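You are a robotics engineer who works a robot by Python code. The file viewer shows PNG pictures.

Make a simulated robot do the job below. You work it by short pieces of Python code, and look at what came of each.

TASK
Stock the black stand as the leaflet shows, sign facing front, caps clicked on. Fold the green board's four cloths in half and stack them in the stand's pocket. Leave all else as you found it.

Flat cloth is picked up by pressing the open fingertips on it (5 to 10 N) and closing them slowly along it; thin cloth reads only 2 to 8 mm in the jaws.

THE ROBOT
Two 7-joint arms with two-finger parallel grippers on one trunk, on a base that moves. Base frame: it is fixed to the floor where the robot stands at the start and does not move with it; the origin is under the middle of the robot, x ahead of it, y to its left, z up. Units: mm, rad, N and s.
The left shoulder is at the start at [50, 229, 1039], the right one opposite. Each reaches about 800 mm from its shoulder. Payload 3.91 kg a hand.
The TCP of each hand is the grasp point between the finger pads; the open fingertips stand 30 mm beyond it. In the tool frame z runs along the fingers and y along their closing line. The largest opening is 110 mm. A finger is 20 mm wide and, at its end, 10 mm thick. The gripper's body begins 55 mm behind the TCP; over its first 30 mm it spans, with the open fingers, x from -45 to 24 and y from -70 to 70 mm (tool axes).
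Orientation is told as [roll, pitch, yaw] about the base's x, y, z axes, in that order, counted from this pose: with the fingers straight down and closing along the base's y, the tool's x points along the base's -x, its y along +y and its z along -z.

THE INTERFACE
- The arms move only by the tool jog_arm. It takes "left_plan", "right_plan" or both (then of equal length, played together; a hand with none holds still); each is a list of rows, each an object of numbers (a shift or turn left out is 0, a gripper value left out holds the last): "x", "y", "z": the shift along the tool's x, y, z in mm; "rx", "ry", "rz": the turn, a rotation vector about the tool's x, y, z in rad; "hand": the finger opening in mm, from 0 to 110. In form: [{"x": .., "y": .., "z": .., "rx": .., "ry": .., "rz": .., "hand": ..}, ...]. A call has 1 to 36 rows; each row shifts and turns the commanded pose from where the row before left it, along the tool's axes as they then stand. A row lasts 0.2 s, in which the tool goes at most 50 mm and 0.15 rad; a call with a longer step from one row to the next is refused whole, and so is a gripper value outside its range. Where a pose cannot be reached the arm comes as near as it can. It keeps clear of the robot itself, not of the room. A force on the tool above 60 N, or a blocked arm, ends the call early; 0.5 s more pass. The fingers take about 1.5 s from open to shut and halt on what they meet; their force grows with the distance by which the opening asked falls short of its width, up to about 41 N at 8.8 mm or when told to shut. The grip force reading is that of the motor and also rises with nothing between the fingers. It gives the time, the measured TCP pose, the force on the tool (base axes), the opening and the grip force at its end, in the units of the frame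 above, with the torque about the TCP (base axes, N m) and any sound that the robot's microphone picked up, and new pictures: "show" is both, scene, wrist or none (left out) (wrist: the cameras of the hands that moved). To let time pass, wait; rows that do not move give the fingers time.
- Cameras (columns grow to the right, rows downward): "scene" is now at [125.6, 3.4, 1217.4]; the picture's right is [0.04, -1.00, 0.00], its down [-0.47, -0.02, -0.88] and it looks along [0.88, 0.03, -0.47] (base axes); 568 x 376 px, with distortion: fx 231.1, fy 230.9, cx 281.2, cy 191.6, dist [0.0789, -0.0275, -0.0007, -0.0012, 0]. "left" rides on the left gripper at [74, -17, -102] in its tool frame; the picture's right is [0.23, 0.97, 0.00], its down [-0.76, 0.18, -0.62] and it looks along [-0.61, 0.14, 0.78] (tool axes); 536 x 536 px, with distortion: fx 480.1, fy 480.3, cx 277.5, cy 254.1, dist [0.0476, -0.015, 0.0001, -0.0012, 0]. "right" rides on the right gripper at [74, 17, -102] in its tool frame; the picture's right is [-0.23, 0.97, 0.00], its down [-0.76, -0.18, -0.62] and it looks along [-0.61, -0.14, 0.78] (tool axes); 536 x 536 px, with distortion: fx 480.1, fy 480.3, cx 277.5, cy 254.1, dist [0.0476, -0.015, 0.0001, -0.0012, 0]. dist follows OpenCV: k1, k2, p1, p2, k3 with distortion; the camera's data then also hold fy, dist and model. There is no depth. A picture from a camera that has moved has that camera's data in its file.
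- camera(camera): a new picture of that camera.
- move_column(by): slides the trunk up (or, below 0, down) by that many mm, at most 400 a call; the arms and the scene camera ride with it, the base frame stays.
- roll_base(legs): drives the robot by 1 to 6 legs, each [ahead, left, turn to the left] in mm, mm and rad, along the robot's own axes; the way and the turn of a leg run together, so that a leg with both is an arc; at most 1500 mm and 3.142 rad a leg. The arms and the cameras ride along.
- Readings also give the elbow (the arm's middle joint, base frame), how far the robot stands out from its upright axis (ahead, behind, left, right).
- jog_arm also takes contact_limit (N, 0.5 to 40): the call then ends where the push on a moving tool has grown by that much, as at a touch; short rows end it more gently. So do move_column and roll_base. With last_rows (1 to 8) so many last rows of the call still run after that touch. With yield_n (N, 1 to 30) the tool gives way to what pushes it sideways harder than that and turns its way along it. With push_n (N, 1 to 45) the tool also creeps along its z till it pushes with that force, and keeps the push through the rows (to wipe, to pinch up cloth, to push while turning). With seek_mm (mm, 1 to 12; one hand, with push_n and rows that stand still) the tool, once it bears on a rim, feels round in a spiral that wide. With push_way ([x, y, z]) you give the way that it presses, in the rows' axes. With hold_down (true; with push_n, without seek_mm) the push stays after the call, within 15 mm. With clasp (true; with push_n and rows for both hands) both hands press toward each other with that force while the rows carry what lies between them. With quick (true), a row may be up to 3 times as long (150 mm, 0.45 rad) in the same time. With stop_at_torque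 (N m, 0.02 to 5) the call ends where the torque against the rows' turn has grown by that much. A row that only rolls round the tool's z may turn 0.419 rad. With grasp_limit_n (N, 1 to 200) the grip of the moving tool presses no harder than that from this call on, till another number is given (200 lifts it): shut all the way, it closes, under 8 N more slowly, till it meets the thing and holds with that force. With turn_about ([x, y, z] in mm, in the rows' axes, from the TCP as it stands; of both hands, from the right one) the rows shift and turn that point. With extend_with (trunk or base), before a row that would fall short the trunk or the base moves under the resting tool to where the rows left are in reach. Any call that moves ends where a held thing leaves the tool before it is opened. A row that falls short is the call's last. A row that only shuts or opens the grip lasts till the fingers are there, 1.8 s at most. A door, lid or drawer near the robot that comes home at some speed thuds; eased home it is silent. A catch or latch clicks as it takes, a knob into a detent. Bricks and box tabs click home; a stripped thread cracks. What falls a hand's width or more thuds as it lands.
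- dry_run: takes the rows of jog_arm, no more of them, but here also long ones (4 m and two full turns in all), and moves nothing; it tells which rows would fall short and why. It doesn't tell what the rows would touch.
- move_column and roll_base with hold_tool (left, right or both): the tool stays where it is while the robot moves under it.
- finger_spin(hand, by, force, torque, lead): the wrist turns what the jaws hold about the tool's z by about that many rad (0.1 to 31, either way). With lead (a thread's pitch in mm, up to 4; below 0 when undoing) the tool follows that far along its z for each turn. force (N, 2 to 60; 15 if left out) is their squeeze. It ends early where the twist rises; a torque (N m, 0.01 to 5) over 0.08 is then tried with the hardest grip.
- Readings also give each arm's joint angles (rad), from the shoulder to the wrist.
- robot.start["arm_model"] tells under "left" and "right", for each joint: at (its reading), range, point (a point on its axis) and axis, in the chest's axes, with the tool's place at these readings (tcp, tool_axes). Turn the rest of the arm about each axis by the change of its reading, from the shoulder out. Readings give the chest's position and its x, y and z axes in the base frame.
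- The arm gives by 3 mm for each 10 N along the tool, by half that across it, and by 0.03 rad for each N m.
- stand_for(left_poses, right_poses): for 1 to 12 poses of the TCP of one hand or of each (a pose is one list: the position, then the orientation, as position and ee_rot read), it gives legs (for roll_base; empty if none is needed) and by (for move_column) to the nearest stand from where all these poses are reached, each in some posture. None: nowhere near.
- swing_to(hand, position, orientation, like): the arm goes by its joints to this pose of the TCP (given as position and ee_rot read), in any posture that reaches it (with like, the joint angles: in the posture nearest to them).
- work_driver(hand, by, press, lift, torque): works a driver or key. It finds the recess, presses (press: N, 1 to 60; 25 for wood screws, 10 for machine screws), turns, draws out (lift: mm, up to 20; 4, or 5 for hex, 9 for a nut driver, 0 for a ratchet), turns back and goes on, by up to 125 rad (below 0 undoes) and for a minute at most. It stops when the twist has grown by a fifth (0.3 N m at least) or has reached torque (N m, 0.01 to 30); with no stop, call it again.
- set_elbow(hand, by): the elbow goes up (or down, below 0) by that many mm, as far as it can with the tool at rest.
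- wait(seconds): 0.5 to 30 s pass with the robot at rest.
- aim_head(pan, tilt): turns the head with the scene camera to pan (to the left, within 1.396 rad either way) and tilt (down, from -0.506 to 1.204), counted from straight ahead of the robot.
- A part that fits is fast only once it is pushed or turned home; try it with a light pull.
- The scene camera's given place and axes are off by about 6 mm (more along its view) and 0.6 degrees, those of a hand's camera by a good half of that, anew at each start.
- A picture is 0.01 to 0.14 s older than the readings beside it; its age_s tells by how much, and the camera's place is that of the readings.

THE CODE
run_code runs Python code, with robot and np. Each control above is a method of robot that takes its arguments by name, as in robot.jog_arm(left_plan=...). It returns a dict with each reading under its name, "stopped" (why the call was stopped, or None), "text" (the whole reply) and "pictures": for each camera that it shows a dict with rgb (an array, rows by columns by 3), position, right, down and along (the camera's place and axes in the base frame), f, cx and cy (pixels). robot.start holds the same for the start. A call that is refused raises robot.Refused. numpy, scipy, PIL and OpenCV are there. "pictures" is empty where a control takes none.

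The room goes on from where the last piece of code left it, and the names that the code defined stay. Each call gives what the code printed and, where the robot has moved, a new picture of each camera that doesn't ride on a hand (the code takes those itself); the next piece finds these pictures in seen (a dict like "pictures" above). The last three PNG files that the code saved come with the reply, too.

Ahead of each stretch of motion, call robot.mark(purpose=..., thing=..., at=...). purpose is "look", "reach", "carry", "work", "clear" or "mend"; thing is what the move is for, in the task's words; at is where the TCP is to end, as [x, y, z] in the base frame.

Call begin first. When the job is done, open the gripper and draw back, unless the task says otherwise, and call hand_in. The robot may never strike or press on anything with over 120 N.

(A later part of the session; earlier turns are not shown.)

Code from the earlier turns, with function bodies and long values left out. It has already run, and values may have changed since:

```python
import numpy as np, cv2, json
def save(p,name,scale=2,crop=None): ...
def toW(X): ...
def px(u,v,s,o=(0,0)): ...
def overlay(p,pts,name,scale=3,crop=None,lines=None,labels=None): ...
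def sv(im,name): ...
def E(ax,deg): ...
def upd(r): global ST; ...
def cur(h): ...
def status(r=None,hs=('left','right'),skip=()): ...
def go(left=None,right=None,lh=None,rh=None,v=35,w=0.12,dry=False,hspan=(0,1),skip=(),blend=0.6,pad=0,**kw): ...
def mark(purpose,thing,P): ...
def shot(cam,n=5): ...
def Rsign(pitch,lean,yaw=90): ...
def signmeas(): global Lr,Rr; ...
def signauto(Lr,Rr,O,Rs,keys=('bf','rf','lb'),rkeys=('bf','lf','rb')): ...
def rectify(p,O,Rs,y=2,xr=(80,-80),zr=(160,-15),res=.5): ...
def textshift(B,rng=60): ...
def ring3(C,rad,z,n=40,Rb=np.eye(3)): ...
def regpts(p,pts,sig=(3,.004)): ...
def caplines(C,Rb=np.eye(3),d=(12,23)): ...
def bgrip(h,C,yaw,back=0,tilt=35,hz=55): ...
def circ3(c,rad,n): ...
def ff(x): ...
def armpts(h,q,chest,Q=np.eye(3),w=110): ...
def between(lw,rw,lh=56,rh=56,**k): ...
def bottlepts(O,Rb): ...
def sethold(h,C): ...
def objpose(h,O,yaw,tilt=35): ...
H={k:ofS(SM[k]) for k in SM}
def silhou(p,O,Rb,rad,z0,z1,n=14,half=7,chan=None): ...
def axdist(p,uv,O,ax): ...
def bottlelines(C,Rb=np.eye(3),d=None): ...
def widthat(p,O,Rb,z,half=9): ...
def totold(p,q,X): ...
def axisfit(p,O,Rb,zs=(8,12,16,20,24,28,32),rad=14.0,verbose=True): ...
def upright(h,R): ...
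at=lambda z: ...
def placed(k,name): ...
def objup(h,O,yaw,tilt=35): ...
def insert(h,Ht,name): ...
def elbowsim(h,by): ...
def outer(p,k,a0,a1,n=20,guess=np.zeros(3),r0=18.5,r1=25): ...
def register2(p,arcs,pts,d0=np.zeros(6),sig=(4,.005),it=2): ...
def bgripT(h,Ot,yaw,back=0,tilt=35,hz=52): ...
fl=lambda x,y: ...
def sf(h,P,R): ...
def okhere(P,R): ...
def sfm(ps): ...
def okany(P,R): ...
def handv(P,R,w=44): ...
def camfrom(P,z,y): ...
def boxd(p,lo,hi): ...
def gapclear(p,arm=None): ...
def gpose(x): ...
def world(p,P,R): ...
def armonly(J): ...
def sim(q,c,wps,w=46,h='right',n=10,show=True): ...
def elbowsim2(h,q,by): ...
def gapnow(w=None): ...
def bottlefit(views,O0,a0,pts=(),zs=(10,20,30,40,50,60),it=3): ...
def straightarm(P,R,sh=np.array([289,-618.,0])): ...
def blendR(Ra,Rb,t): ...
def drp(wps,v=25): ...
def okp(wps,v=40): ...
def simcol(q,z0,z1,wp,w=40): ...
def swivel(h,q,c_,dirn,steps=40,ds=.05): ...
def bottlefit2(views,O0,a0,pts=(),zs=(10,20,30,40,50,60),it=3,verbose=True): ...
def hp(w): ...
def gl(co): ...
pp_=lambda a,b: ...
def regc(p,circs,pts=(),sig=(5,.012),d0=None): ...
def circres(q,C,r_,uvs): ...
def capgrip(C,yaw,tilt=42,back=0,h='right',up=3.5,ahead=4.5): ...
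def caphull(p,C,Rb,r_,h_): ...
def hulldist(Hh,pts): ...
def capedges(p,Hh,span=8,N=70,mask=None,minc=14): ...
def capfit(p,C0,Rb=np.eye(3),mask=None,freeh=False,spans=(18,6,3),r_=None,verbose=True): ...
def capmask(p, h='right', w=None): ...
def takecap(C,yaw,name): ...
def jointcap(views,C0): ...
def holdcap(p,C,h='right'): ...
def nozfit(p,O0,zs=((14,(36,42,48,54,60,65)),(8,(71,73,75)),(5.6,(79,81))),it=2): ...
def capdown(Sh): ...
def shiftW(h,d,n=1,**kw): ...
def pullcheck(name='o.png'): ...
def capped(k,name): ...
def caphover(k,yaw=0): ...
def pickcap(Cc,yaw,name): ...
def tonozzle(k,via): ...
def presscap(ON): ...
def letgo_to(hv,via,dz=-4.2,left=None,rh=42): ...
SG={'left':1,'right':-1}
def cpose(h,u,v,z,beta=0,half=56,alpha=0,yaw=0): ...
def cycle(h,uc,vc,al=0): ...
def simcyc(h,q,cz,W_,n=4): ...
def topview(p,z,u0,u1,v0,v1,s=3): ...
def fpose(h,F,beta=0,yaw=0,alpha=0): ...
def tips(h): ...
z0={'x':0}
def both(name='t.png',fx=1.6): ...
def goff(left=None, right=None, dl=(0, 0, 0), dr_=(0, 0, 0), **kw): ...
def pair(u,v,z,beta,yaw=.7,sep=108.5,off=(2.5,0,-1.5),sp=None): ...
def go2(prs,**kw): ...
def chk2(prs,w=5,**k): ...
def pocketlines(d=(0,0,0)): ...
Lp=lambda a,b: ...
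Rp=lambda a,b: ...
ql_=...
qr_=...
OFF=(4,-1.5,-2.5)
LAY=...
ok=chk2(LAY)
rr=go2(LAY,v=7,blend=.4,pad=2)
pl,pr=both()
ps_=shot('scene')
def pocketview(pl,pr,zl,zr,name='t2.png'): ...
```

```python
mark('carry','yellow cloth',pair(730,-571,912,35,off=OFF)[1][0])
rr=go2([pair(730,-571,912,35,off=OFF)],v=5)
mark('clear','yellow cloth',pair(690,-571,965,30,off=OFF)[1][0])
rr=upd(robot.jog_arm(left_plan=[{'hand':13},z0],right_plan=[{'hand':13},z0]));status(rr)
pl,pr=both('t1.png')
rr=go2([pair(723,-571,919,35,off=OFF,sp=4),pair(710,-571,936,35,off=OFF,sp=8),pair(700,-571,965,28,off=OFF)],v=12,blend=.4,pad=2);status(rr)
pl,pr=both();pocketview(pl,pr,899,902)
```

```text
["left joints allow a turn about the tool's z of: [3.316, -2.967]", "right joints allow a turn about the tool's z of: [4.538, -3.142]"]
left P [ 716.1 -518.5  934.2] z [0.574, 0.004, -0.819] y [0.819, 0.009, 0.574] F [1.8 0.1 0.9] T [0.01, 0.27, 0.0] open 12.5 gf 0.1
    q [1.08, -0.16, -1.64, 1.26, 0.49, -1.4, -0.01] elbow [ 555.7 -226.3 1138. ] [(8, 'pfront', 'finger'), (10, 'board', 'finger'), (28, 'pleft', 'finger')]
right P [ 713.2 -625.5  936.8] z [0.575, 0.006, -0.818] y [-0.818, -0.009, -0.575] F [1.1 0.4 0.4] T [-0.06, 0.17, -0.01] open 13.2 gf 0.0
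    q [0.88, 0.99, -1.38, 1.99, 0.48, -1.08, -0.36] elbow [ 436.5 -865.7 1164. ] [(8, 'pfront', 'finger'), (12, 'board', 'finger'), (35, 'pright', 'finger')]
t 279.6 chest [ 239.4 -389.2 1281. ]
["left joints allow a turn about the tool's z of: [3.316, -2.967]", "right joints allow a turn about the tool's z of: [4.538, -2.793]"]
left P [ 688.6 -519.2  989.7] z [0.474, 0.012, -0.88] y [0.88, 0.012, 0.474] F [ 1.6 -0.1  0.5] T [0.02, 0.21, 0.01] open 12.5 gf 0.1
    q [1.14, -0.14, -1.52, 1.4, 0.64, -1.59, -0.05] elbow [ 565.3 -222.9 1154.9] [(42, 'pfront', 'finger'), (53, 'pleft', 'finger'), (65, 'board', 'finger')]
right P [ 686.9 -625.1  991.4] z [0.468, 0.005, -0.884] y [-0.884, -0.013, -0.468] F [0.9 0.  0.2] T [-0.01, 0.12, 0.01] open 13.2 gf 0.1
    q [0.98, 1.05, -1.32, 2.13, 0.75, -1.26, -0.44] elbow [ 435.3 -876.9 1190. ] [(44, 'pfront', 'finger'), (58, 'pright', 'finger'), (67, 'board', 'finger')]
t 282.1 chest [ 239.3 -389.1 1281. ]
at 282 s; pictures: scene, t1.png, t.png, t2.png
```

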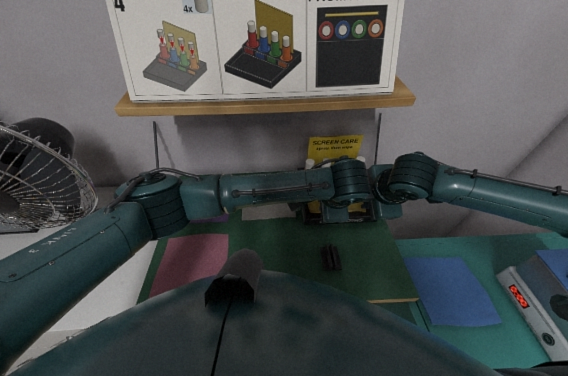

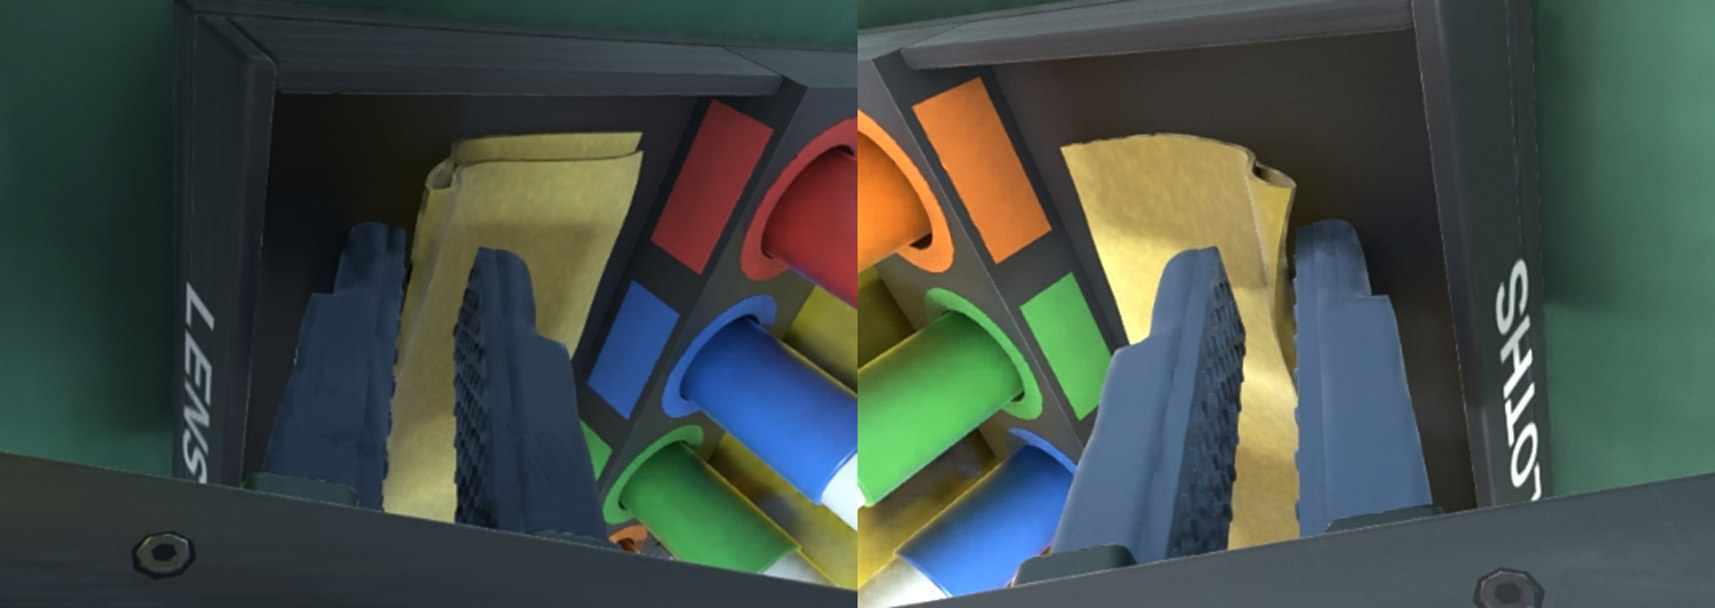

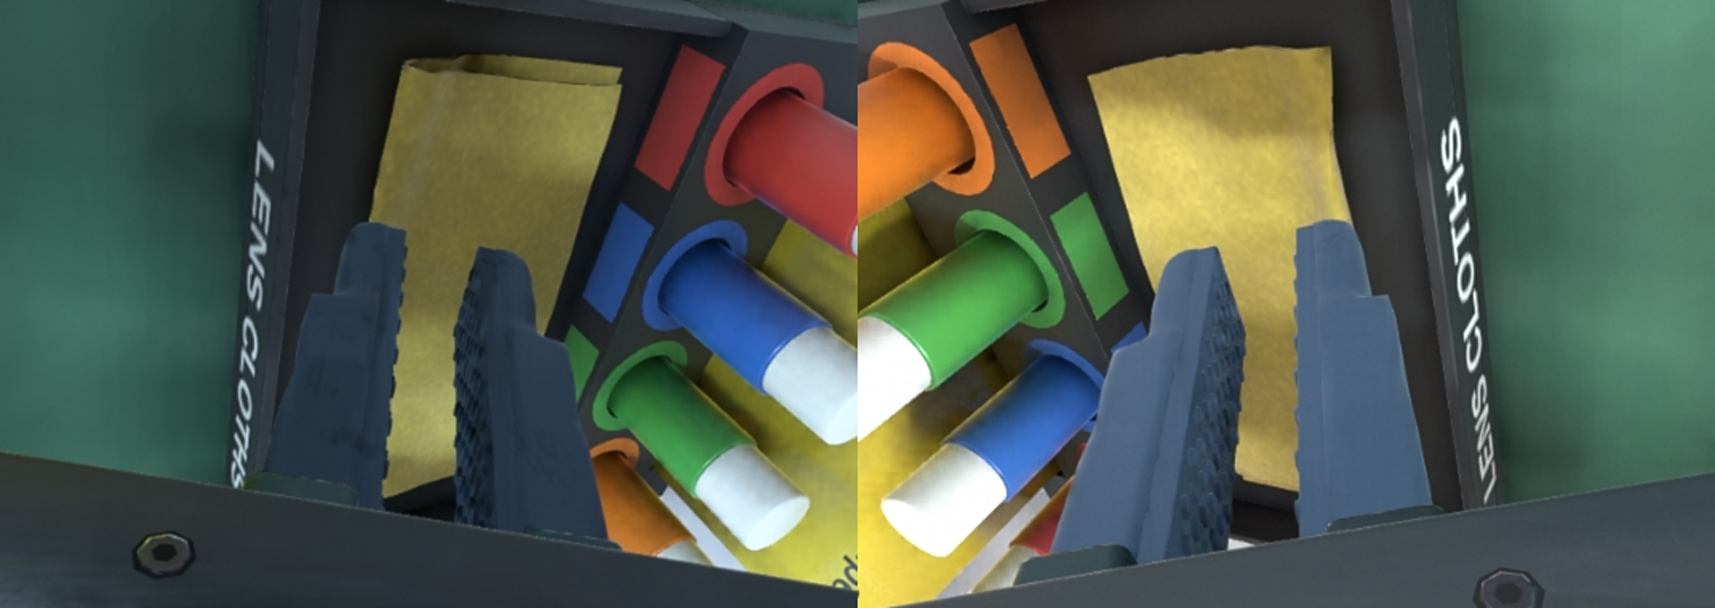

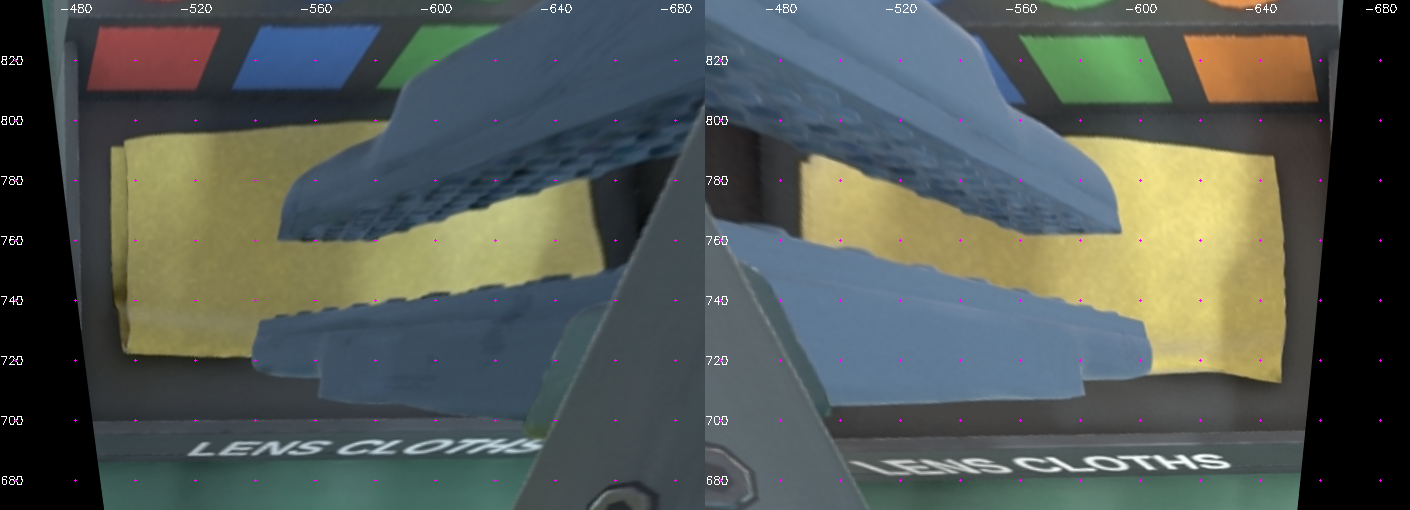

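```python
OFB=(3,0,-1.5)
def cyc(uc,vc,yw=0):
    return [pair(uc,vc,896,0,yw,111,OFB),pair(uc-8,vc,935,8,yw,110,OFB),pair(uc-35,vc-15,978,26,yw/2,109,OFB),pair(752,-500,982,30,.7,108.5,OFF),pair(790,-571,972,30,off=OFF),pair(738,-571,914,35,off=OFF)]
TW=[pair(712,-500,968,22,0,111,OFB),pair(760,-395,950,8,0,111,OFB),pair(786,-378,936,0,0,111,OFB)]
chk2(TW,44);print();chk2(TW+cyc(786,-378),5)
```

```text
check left 14 rows; ikerr 0.0 [(13, ('shelf', 'wrist')), (21, ('shelf', 'fore')), (29, ('fan', 'upper')), (36, ('pfront', 'finger')), (38, ('leaflet', 'wrist'))] q [1.18, 0.21, -1.31, 1.1, 1.15, -1.55, -0.73] elbow [ 574.6 -112.3 1169.4]
check right 14 rows; ikerr 0.0 [(12, ('shelf', 'wrist')), (20, ('shelf', 'fore')), (33, ('pleft', 'finger')), (35, ('stand', 'finger')), (37, ('leaflet', 'wrist'))] q [1.18, 0.17, -1.31, 1.08, 1.15, -1.55, -0.7] elbow [ 578.  -650.2 1169.3]
between arms (25, 0, 'wrist', 'wrist')
every row is in reach

check left 34 rows; ikerr 0.0 [(11, ('board', 'finger')), (13, ('shelf', 'wrist')), (19, ('pfront', 'finger')), (21, ('shelf', 'fore')), (22, ('fan', 'upper'))] q [1.07, -0.16, -1.6, 1.23, 0.47, -1.4, -0.05] elbow [ 553.7 -228.6 1134.2]
check right 34 rows; ikerr 0.0 [(11, ('shelf', 'wrist')), (13, ('board', 'finger')), (18, ('pfront', 'finger')), (21, ('shelf', 'fore')), (30, ('greenN', 'finger'))] q [0.93, 0.98, -1.43, 1.96, 0.5, -1.07, -0.35] elbow [ 443.7 -863.9 1169.8]
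between arms (25, 0, 'wrist', 'wrist')
every row is in reach
at 282 s; pictures: scene
```

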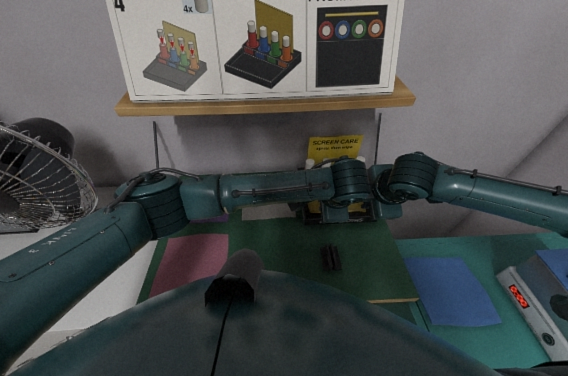

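```python
TW=[pair(712,-510,960,23,0,111,OFB),pair(745,-405,943,13,0,111,OFB),pair(786,-378,926,0,0,111,OFB)]
assert chk2(TW,44)
mark('reach','white cloth',TW[-1][1][0])
rr=go2(TW,v=22,lh=44,rh=44,pad=1);status(rr);print(tips('left'),tips('right'))
pl,pr=both()
sv(np.hstack([topview(pl,894.5,690,890,-440,-280),topview(pr,895.7,690,890,-480,-320)]),'t2.png')
```

```text
check left 14 rows; ikerr 0.0 [(25, ('shelf', 'wrist')), (28, ('fan', 'upper')), (28, ('shelf', 'fore')), (32, ('board', 'finger')), (33, ('pfront', 'finger'))] q [1.17, 0.21, -1.33, 1.08, 1.16, -1.52, -0.74] elbow [ 573.8 -113.7 1166.8]
check right 14 rows; ikerr 0.0 [(22, ('pleft', 'finger')), (24, ('shelf', 'wrist')), (27, ('pfront', 'finger')), (28, ('shelf', 'fore')), (28, ('stand', 'finger'))] q [1.17, 0.16, -1.31, 1.06, 1.13, -1.54, -0.71] elbow [ 576.3 -648.2 1164.7]
between arms (25, 0, 'wrist', 'wrist')
every row is in reach
["left joints allow a turn about the tool's z of: [2.269, -4.363]", "right joints allow a turn about the tool's z of: [4.189, -2.269]"]
left P [ 789.9 -323.1  953.5] z [-0.002, 0.0, -1.0] y [1.0, -0.001, -0.002] F [-0.2  0.1 -0.2] T [-0.01, -0.03, 0.0] open 43.7 gf 0.0
    q [1.17, 0.2, -1.32, 1.07, 1.15, -1.52, -0.74] elbow [ 573.7 -115.5 1165.8] [(29, 'shelf', 'fore'), (30, 'board', 'finger'), (39, 'fan', 'upper')]
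right P [ 786.1 -433.3  957.2] z [-0.002, 0.004, -1.0] y [-1.0, -0.001, 0.002] F [-0.1  0.3  0.3] T [-0.03, -0.02, 0.01] open 44.2 gf 0.1
    q [1.17, 0.16, -1.31, 1.06, 1.14, -1.54, -0.71] elbow [ 576.8 -648.7 1164.9] [(28, 'shelf', 'fore'), (33, 'stand', 'finger'), (35, 'board', 'finger')]
t 285.4 chest [ 239.4 -388.8 1280.1]
[ 789.8 -323.1  923.5] [ 786.1 -433.2  927.2]
at 285 s; pictures: scene, t.png, t2.png
```

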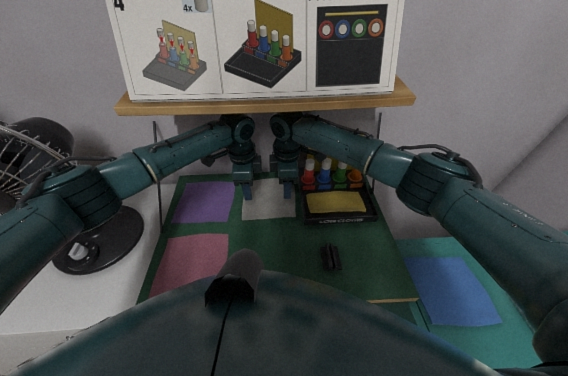

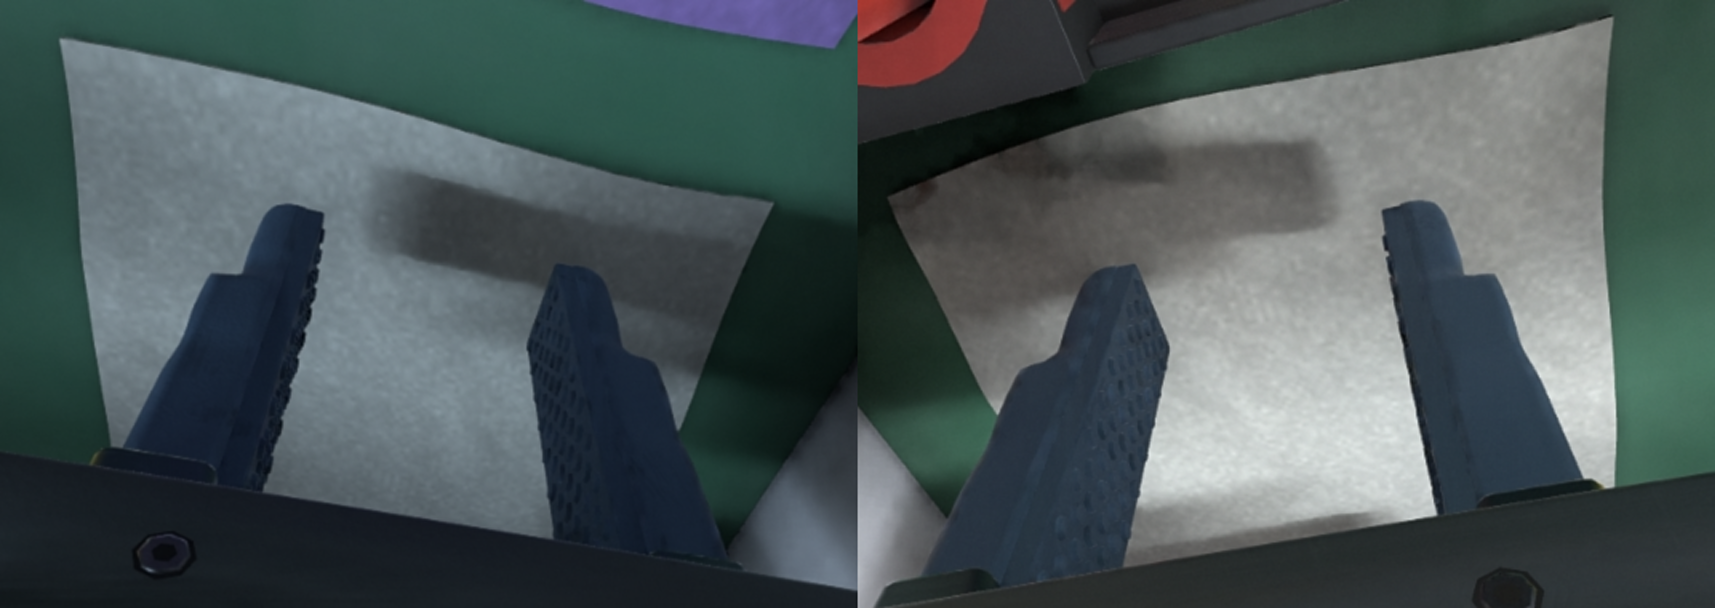

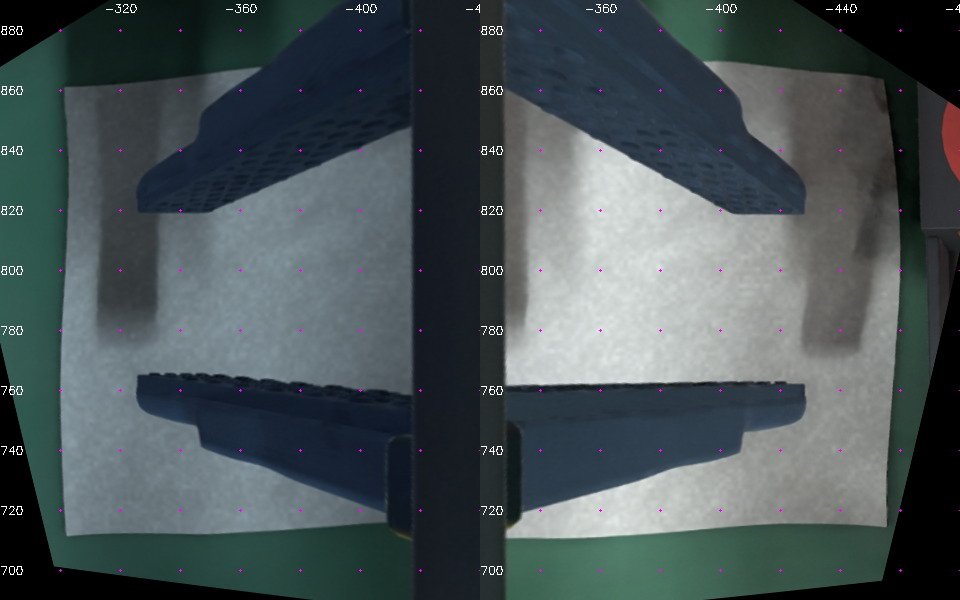

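```python
def pinch(name,PL,PR_,yw,zl=894.5,zr=896.):
    mark('reach',name,fpose('right',[*PR_,zr],0,yw)[0])
    go(left=[fpose('left',[*PL,zl+7],0,yw)],right=[fpose('right',[*PR_,zr+7],0,yw)],v=15,pad=1)
    rr=go(left=[fpose('left',[*PL,zl-8],0,yw)],right=[fpose('right',[*PR_,zr-8],0,yw)],v=3,contact_limit=2.5,pad=1);print(rr['stopped'] and rr['stopped'][:40],tips('left'),tips('right'))
    T0={h:toW(rr[h+'_wrist_torque']) for h in SG}
    mark('work',name,cur('right')[0])
    rr=upd(robot.jog_arm(left_plan=[z0]*6,right_plan=[z0]*6,push_n=7));pl_={}
    for h in SG:
        F=toW(rr[h+'_contact_force']);T=toW(rr[h+'_wrist_torque']);print(h,F,np.round(T,2),np.round(T0[h],2),tips(h))
        assert F[2]>3
        rx=float(np.clip(T[1]*.04,-.006,.006))*SG[h] if abs(T[1])>.1 else 0
        pl_[h+'_plan']=[{'rx':rx},z0]+[{'hand':w} for w in (40,36,32,28,24,20,16,12,0)]+[z0]
    rr=upd(robot.jog_arm(**pl_,push_n=7));status(rr,skip=('board',));print(tips('left'),tips('right'))
    pl,pr=both();uc=(PL[0]+PR_[0])/2
    sv(np.hstack([topview(pl,tips('left')[2],uc-100,uc+100,PL[1]-90,PL[1]+50),topview(pr,tips('right')[2],uc-100,uc+100,PR_[1]-50,PR_[1]+90)]),'t2.png')
yw=1.3
pinch('white cloth',(787.3,-325),(790,-435.5),yw)
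```

```text
stopped in row 5 (left hand): the force  [ 787.1 -325.4  894.1] [ 790.1 -435.7  895.1]
left [0.  0.8 6.9] [ 0.   0.1 -0. ] [ 0.  0. -0.] [ 787.1 -325.3  893.8]
right [-1.2 -1.4  7.1] [-0.  -0.1  0. ] [-0.1 -0.1  0. ] [ 790.1 -435.5  894.7]
["left joints allow a turn about the tool's z of: [2.269, -4.363]", "right joints allow a turn about the tool's z of: [4.363, -2.269]"]
left P [ 786.8 -325.6  923.8] z [0.004, -0.002, -1.0] y [1.0, 0.025, 0.004] F [-0.5  0.8  8.2] T [0.12, 0.04, 0.0] open 2.2 gf 40.5
    q [1.13, 0.18, -1.33, 1.02, 1.12, -1.47, -0.74] elbow [ 569.3 -122.5 1150.9] [(46, 'fan', 'upper'), (50, 'shelf', 'fore'), (59, 'wall', 'body')]
right P [ 789.4 -435.2  924.8] z [0.0, 0.0, -1.0] y [-1.0, -0.025, 0.0] F [-1.7 -0.4  6.2] T [-0.02, -0.03, 0.03] open 3.6 gf 8.5
    q [1.13, 0.13, -1.32, 0.97, 1.11, -1.47, -0.79] elbow [ 572.7 -638.  1152.9] [(28, 'pleft', 'finger'), (29, 'stand', 'finger'), (35, 'redN', 'body')]
t 298.9 chest [ 237.9 -388.9 1280.1]
[ 786.9 -325.7  893.8] [ 789.4 -435.2  894.8]
at 299 s; pictures: scene, t.png, t2.png
```

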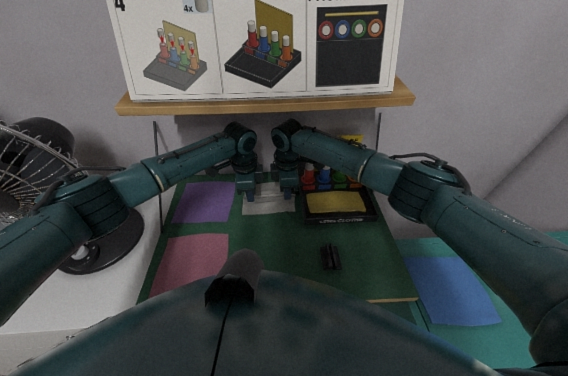

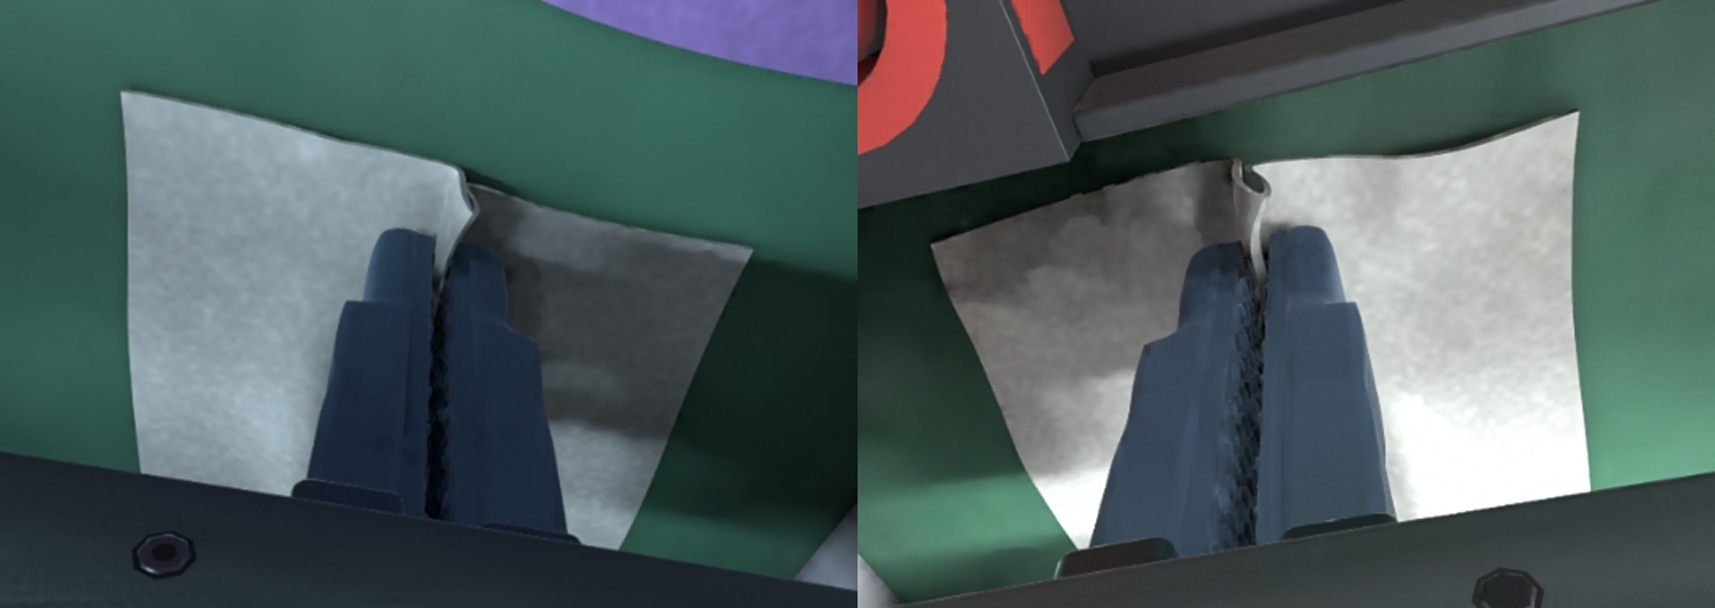

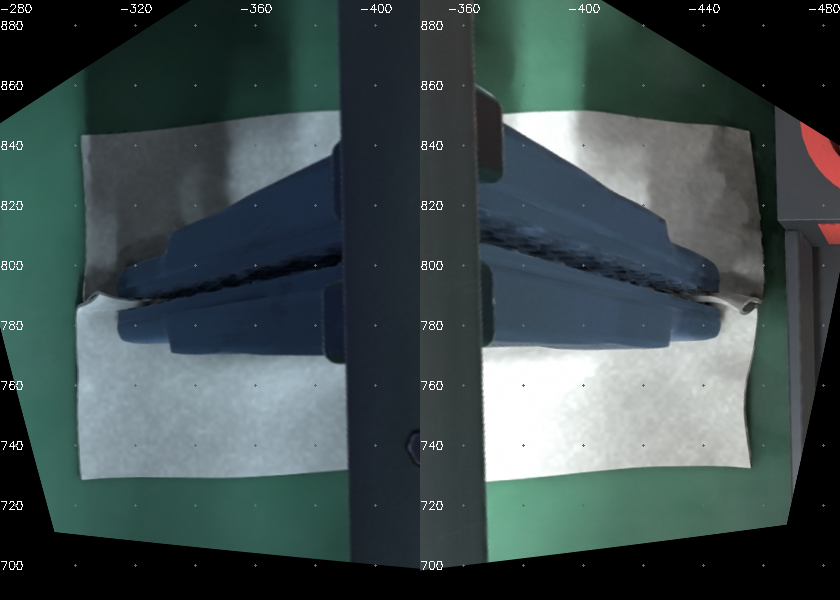

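```python
def go2off(prs,dz=3.5,**kw): return goff([p[0] for p in prs],[p[1] for p in prs],(0,0,dz),(0,0,dz),**kw)
Fl,Fr=tips('left'),tips('right');Fc=(Fl+Fr)/2
off0=Fl-Fr-E('z',yw)@np.array([0,109.5,0]);print(off0)
u0,v0,zz=Fr[0]+(E('z',yw)@[0,54.75,0])[0],Fr[1]+54.75,Fr[2]
CW=[pair(u0,v0,zz+18,2,yw,109.5,off0,sp=7),pair(u0-10,v0,945,14,yw,109.3,off0,sp=12),pair(754,v0-4,982,28,1,109,(2,0,-1.5),sp=12),pair(752,-500,984,30,.7,108.5,OFF),pair(787,-571,974,30,off=OFF,sp=14)]
assert chk2(CW)
mark('carry','white cloth',CW[-1][1][0])
rr=go2off(CW,v=20,pad=2);status(rr);print(tips('left'),tips('right'))
pl,pr=both()
```

```text
[-0.  0. -1.]
check left 23 rows; ikerr 0.0 [(4, ('board', 'finger')), (15, ('shelf', 'wrist')), (23, ('fan', 'upper')), (24, ('redN', 'finger')), (28, ('red', 'finger'))] q [1.19, -0.2, -1.45, 1.06, 0.65, -1.41, -0.27] elbow [ 567.1 -241.3 1172.8]
check right 23 rows; ikerr 0.0 [(5, ('board', 'finger')), (13, ('shelf', 'wrist')), (29, ('pleft', 'finger')), (29, ('stand', 'finger')), (30, ('orangeN', 'finger'))] q [1.1, 0.9, -1.34, 1.82, 0.83, -1.19, -0.59] elbow [ 476.2 -848.4 1190.2]
between arms (25, 10, 'wrist', 'wrist')
every row is in reach
["left joints allow a turn about the tool's z of: [2.967, -2.618]", "right joints allow a turn about the tool's z of: [4.712, -2.618]"]
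left P [ 775.4 -518.8  996.5] z [0.495, 0.005, -0.869] y [0.869, 0.009, 0.495] F [ 1.5 -0.3  0.7] T [0.04, 0.26, 0.02] open 2.2 gf 40.9
    q [1.18, -0.2, -1.44, 1.07, 0.64, -1.41, -0.28] elbow [ 567.9 -241.3 1169.9] [(22, 'shelf', 'wrist'), (25, 'redN', 'finger'), (28, 'red', 'finger')]
right P [ 772.5 -625.6  999. ] z [0.503, 0.008, -0.864] y [-0.864, -0.008, -0.503] F [ 0.6 -0.1  0.3] T [-0.01, 0.12, 0.01] open 2.6 gf 4.6
    q [1.08, 0.9, -1.31, 1.83, 0.82, -1.19, -0.59] elbow [ 475.2 -849.4 1187. ] [(21, 'shelf', 'wrist'), (31, 'orangeN', 'finger'), (32, 'greenN', 'finger')]
t 304.0 chest [ 239.3 -388.9 1281.3]
[ 790.3 -518.7  970.4] [ 787.6 -625.4  973.1]
at 304 s; pictures: scene, t.png
```

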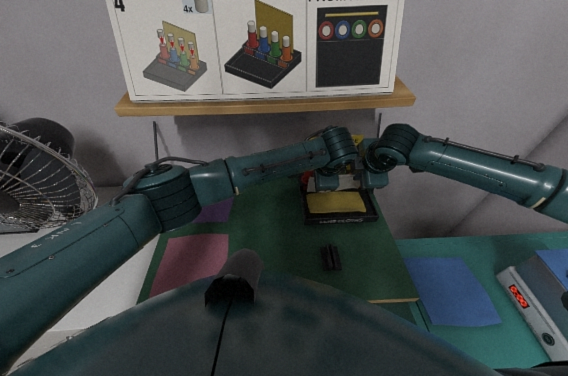

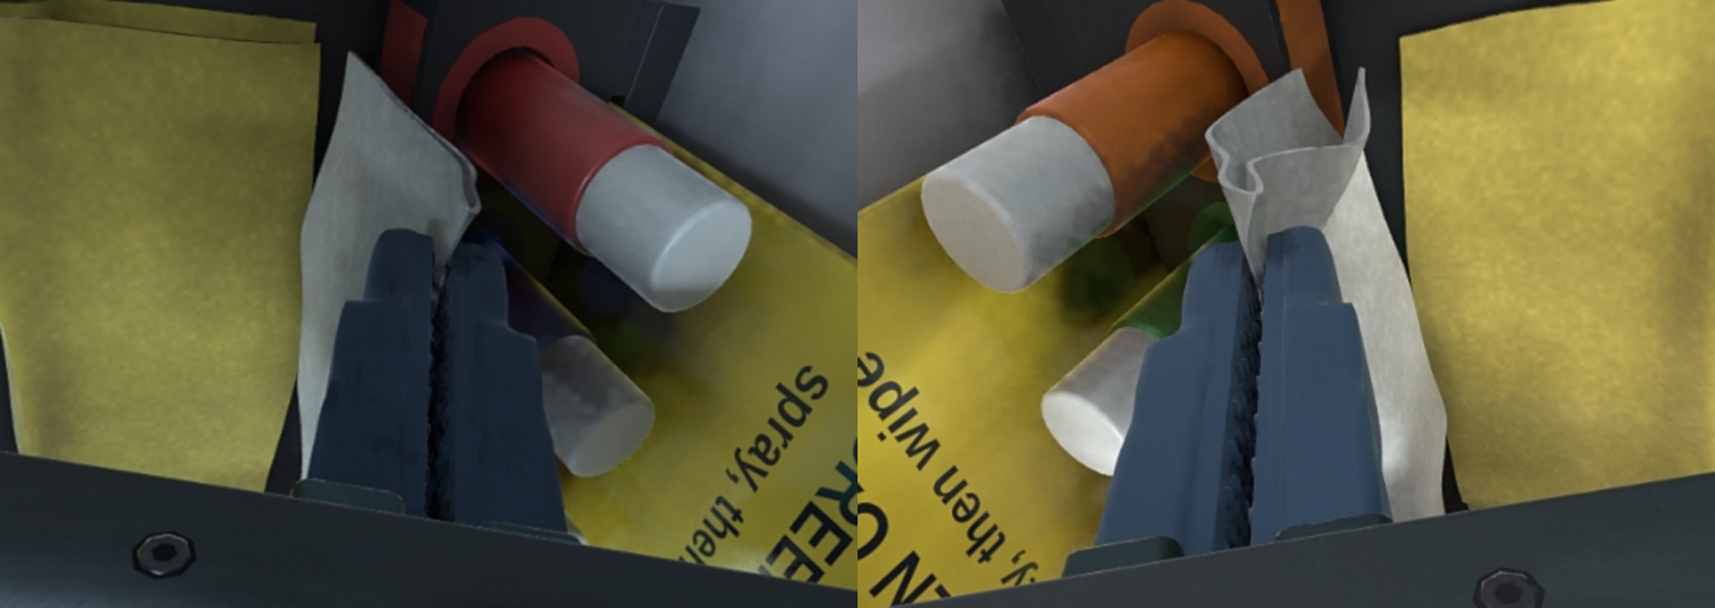

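```python
def lay(name,dz,sep=110):
    LAY=[pair(781,-571,959+dz,30,sep=sep,off=OFF),pair(764,-571,936+dz,32,sep=sep,off=OFF),pair(744,-571,918+dz,34,sep=sep,off=OFF),pair(730,-571,912+dz*.8,35,sep=sep,off=OFF)]
    assert chk2(LAY)
    mark('carry',name,LAY[-1][1][0])
    rr=go2(LAY,v=7,blend=.4,pad=1);status(rr);print(tips('left'),tips('right'))
    pl,pr=both();pocketview(pl,pr,899+dz,902+dz)
lay('white cloth',4)
```

```text
check left 6 rows; ikerr 0.0 [(14, ('pfront', 'finger')), (15, ('board', 'finger')), (27, ('pleft', 'finger')), (27, ('redN', 'finger')), (28, ('red', 'finger'))] q [1.05, -0.15, -1.59, 1.26, 0.44, -1.43, -0.04] elbow [ 551.4 -225.9 1129.4]
check right 6 rows; ikerr 0.0 [(15, ('pfront', 'finger')), (17, ('board', 'finger')), (28, ('shelf', 'wrist')), (34, ('orangeN', 'finger')), (34, ('pright', 'finger'))] q [0.88, 0.99, -1.38, 1.99, 0.49, -1.08, -0.36] elbow [ 436.1 -866.4 1166. ]
between arms (28, 0, 'wrist', 'wrist')
every row is in reach
["left joints allow a turn about the tool's z of: [3.316, -2.793]", "right joints allow a turn about the tool's z of: [4.538, -3.316]"]
left P [ 716.  -517.3  937.4] z [0.574, 0.004, -0.819] y [0.819, 0.009, 0.574] F [ 1.9 -1.   0.8] T [0.02, 0.31, 0.01] open 2.2 gf 41.4
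    q [1.06, -0.15, -1.6, 1.28, 0.46, -1.43, -0.04] elbow [ 553.1 -224.5 1131. ] [(14, 'pfront', 'finger'), (15, 'board', 'finger'), (27, 'pleft', 'finger')]
right P [ 713.6 -626.   939.6] z [0.57, 0.01, -0.821] y [-0.821, -0.011, -0.57] F [0.5 0.6 0.8] T [0.01, 0.13, 0.03] open 2.6 gf 4.8
    q [0.9, 1.0, -1.4, 1.99, 0.5, -1.08, -0.36] elbow [ 438.2 -867.3 1167. ] [(15, 'pfront', 'finger'), (18, 'board', 'finger'), (34, 'pright', 'finger')]
t 307.4 chest [ 239.3 -389.1 1279.4]
[ 733.2 -517.2  912.8] [ 730.7 -625.8  915. ]
at 307 s; pictures: scene, t.png, t2.png
```

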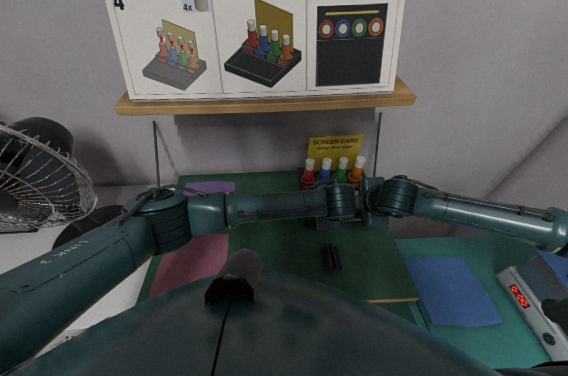

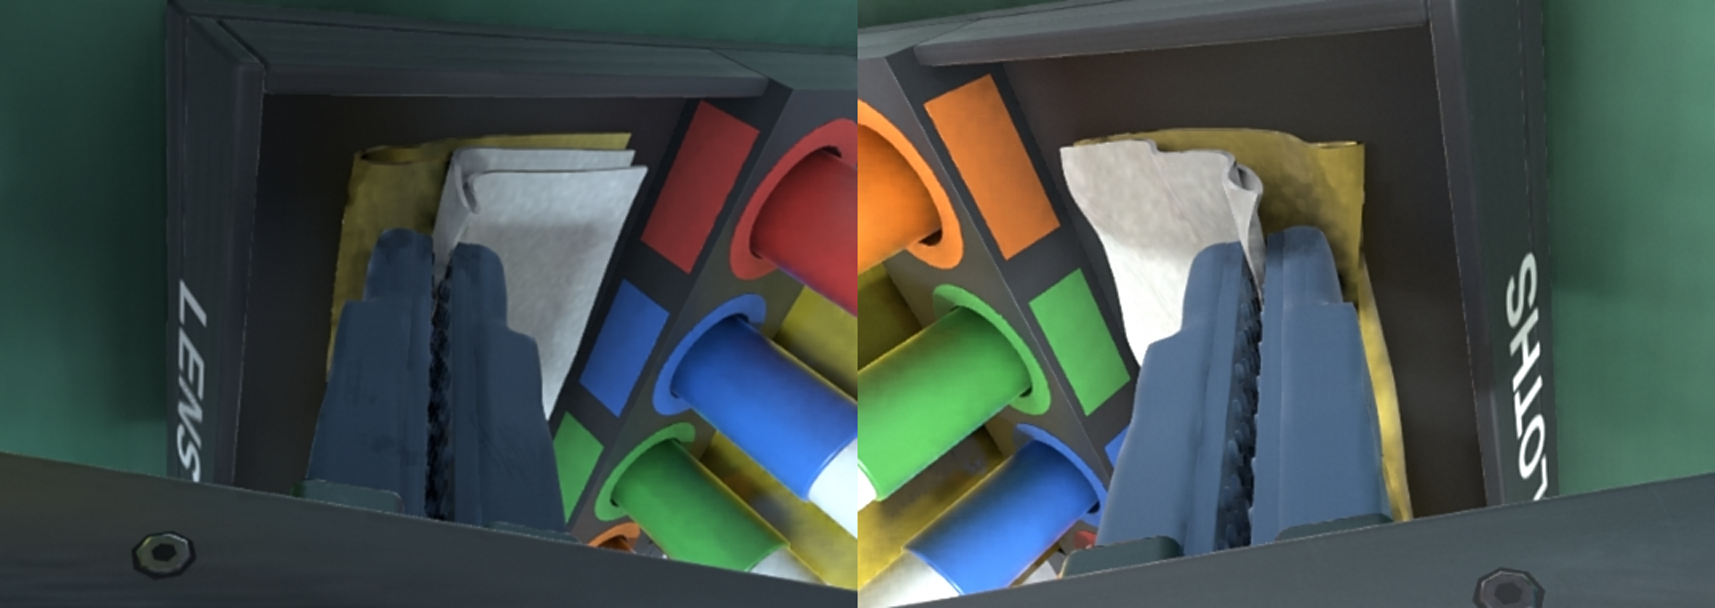

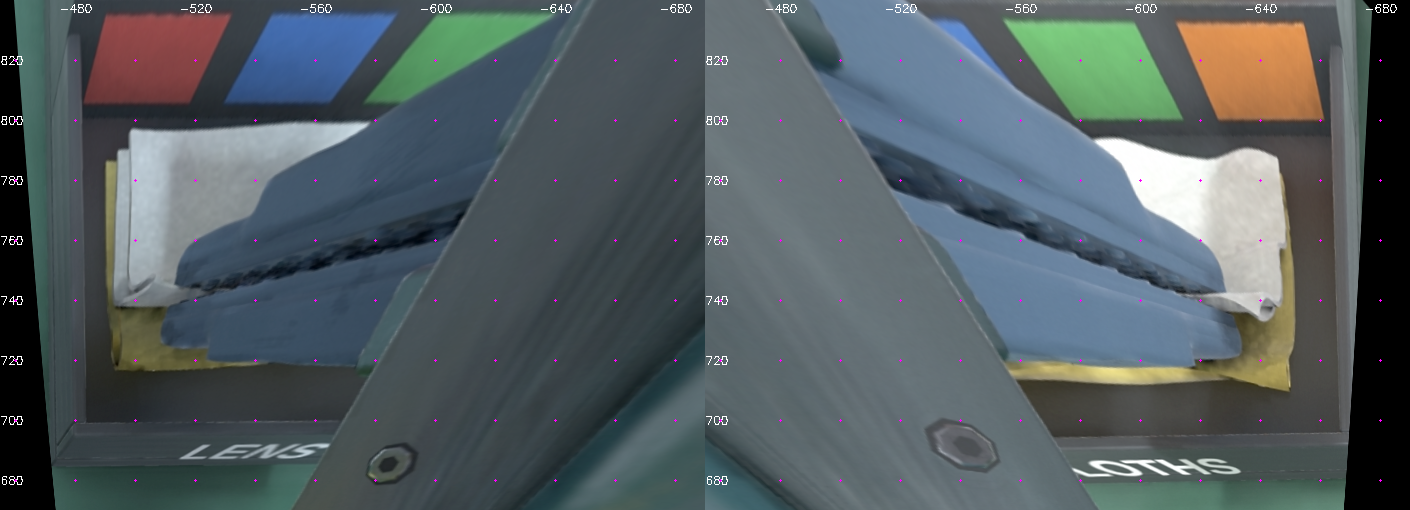

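```python
pr=shot('right',10);g=dict(pr);g['rgb']=np.clip(255*(pr['rgb']/255.)**1.2,0,255).astype(np.uint8)
save(g,'o.png',7,(115,65,330,200))
pl=shot('left',10);save(pl,'o2.png',7,(205,70,420,200))
```

```text
at 307 s; pictures: o.png, o2.png
```

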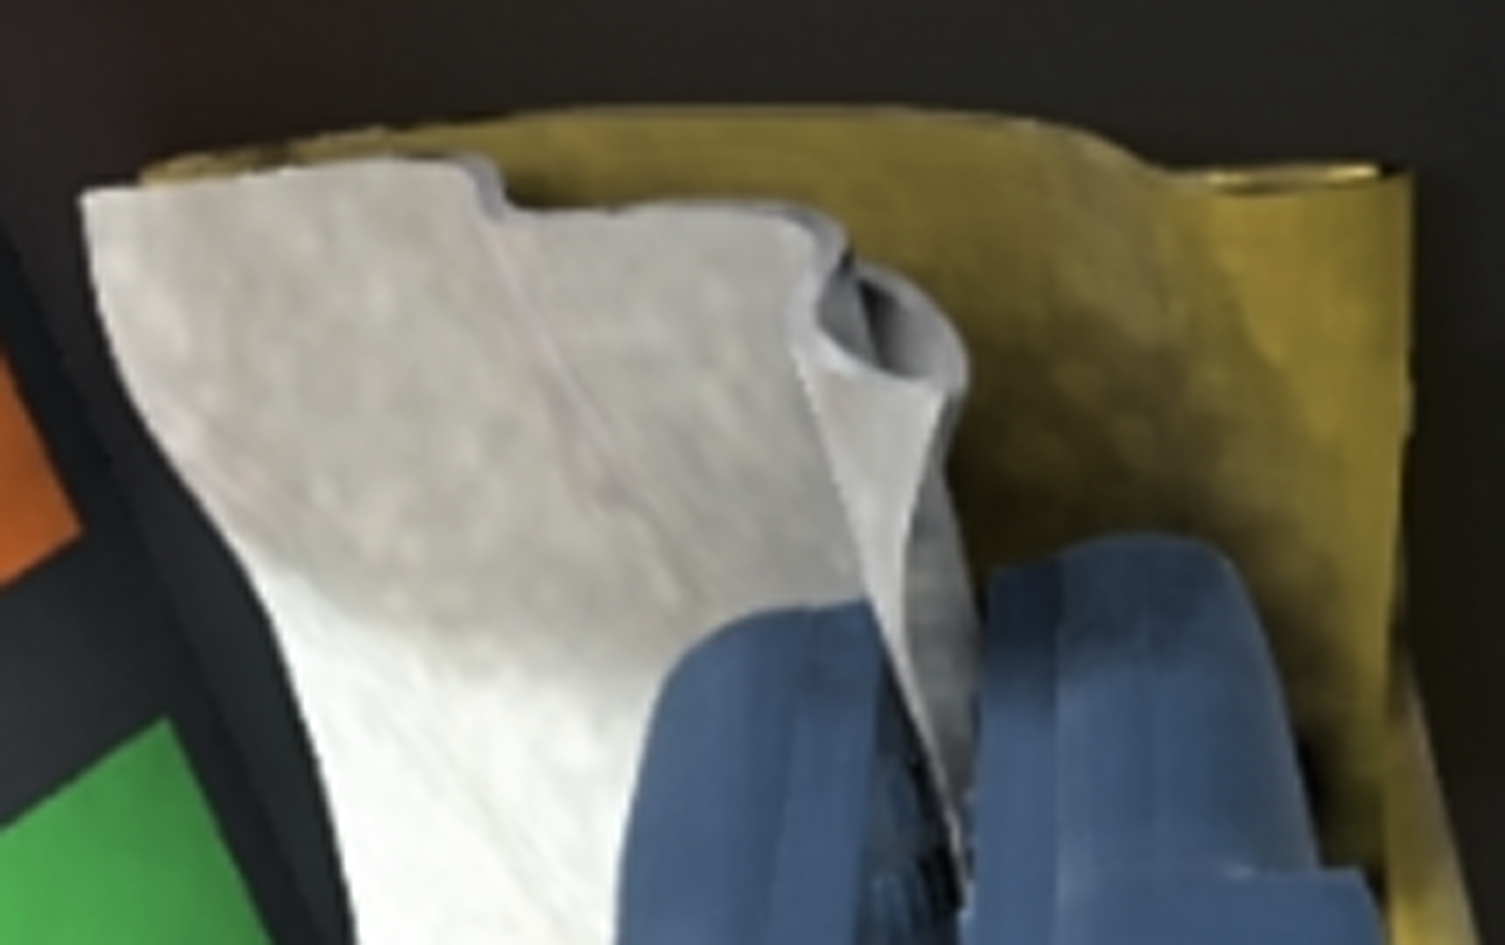

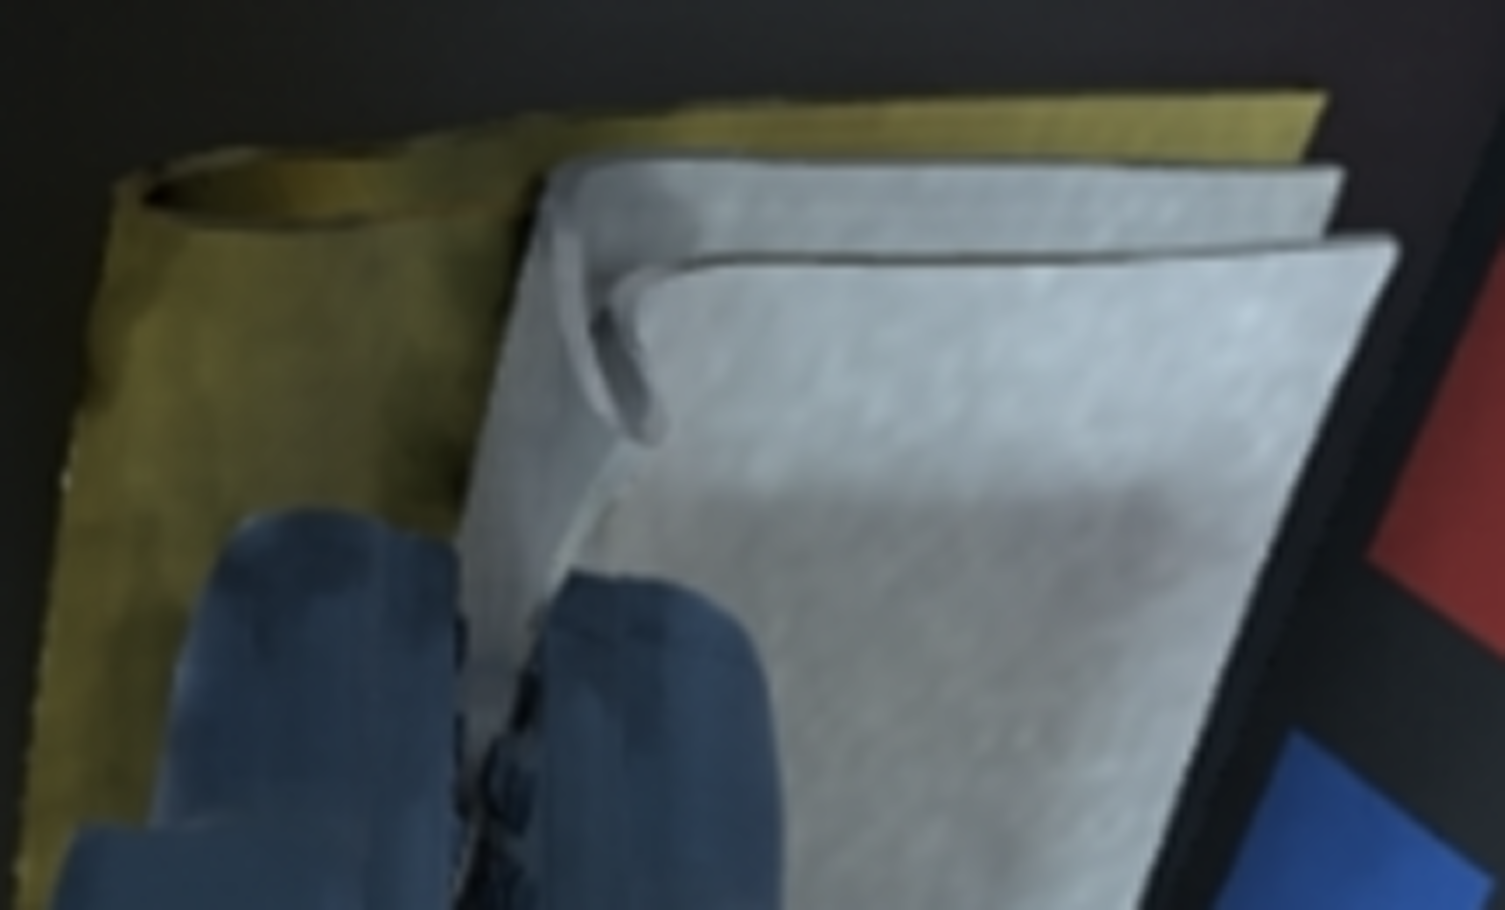

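```python
PE=[pair(738,-571,925,35,sep=110,off=OFF),pair(750,-571,941,33,sep=110,off=OFF)]
mark('mend','white cloth',PE[-1][1][0])
rr=go2(PE,v=7,blend=.4,pad=2);print(tips('left'),tips('right'))
pl,pr=both();save(pr,'o.png',6,(115,20,360,220))
```

```text
[ 753.4 -517.1  938. ] [ 750.3 -626.4  941.6]
at 310 s; pictures: scene, t.png, o.png
```

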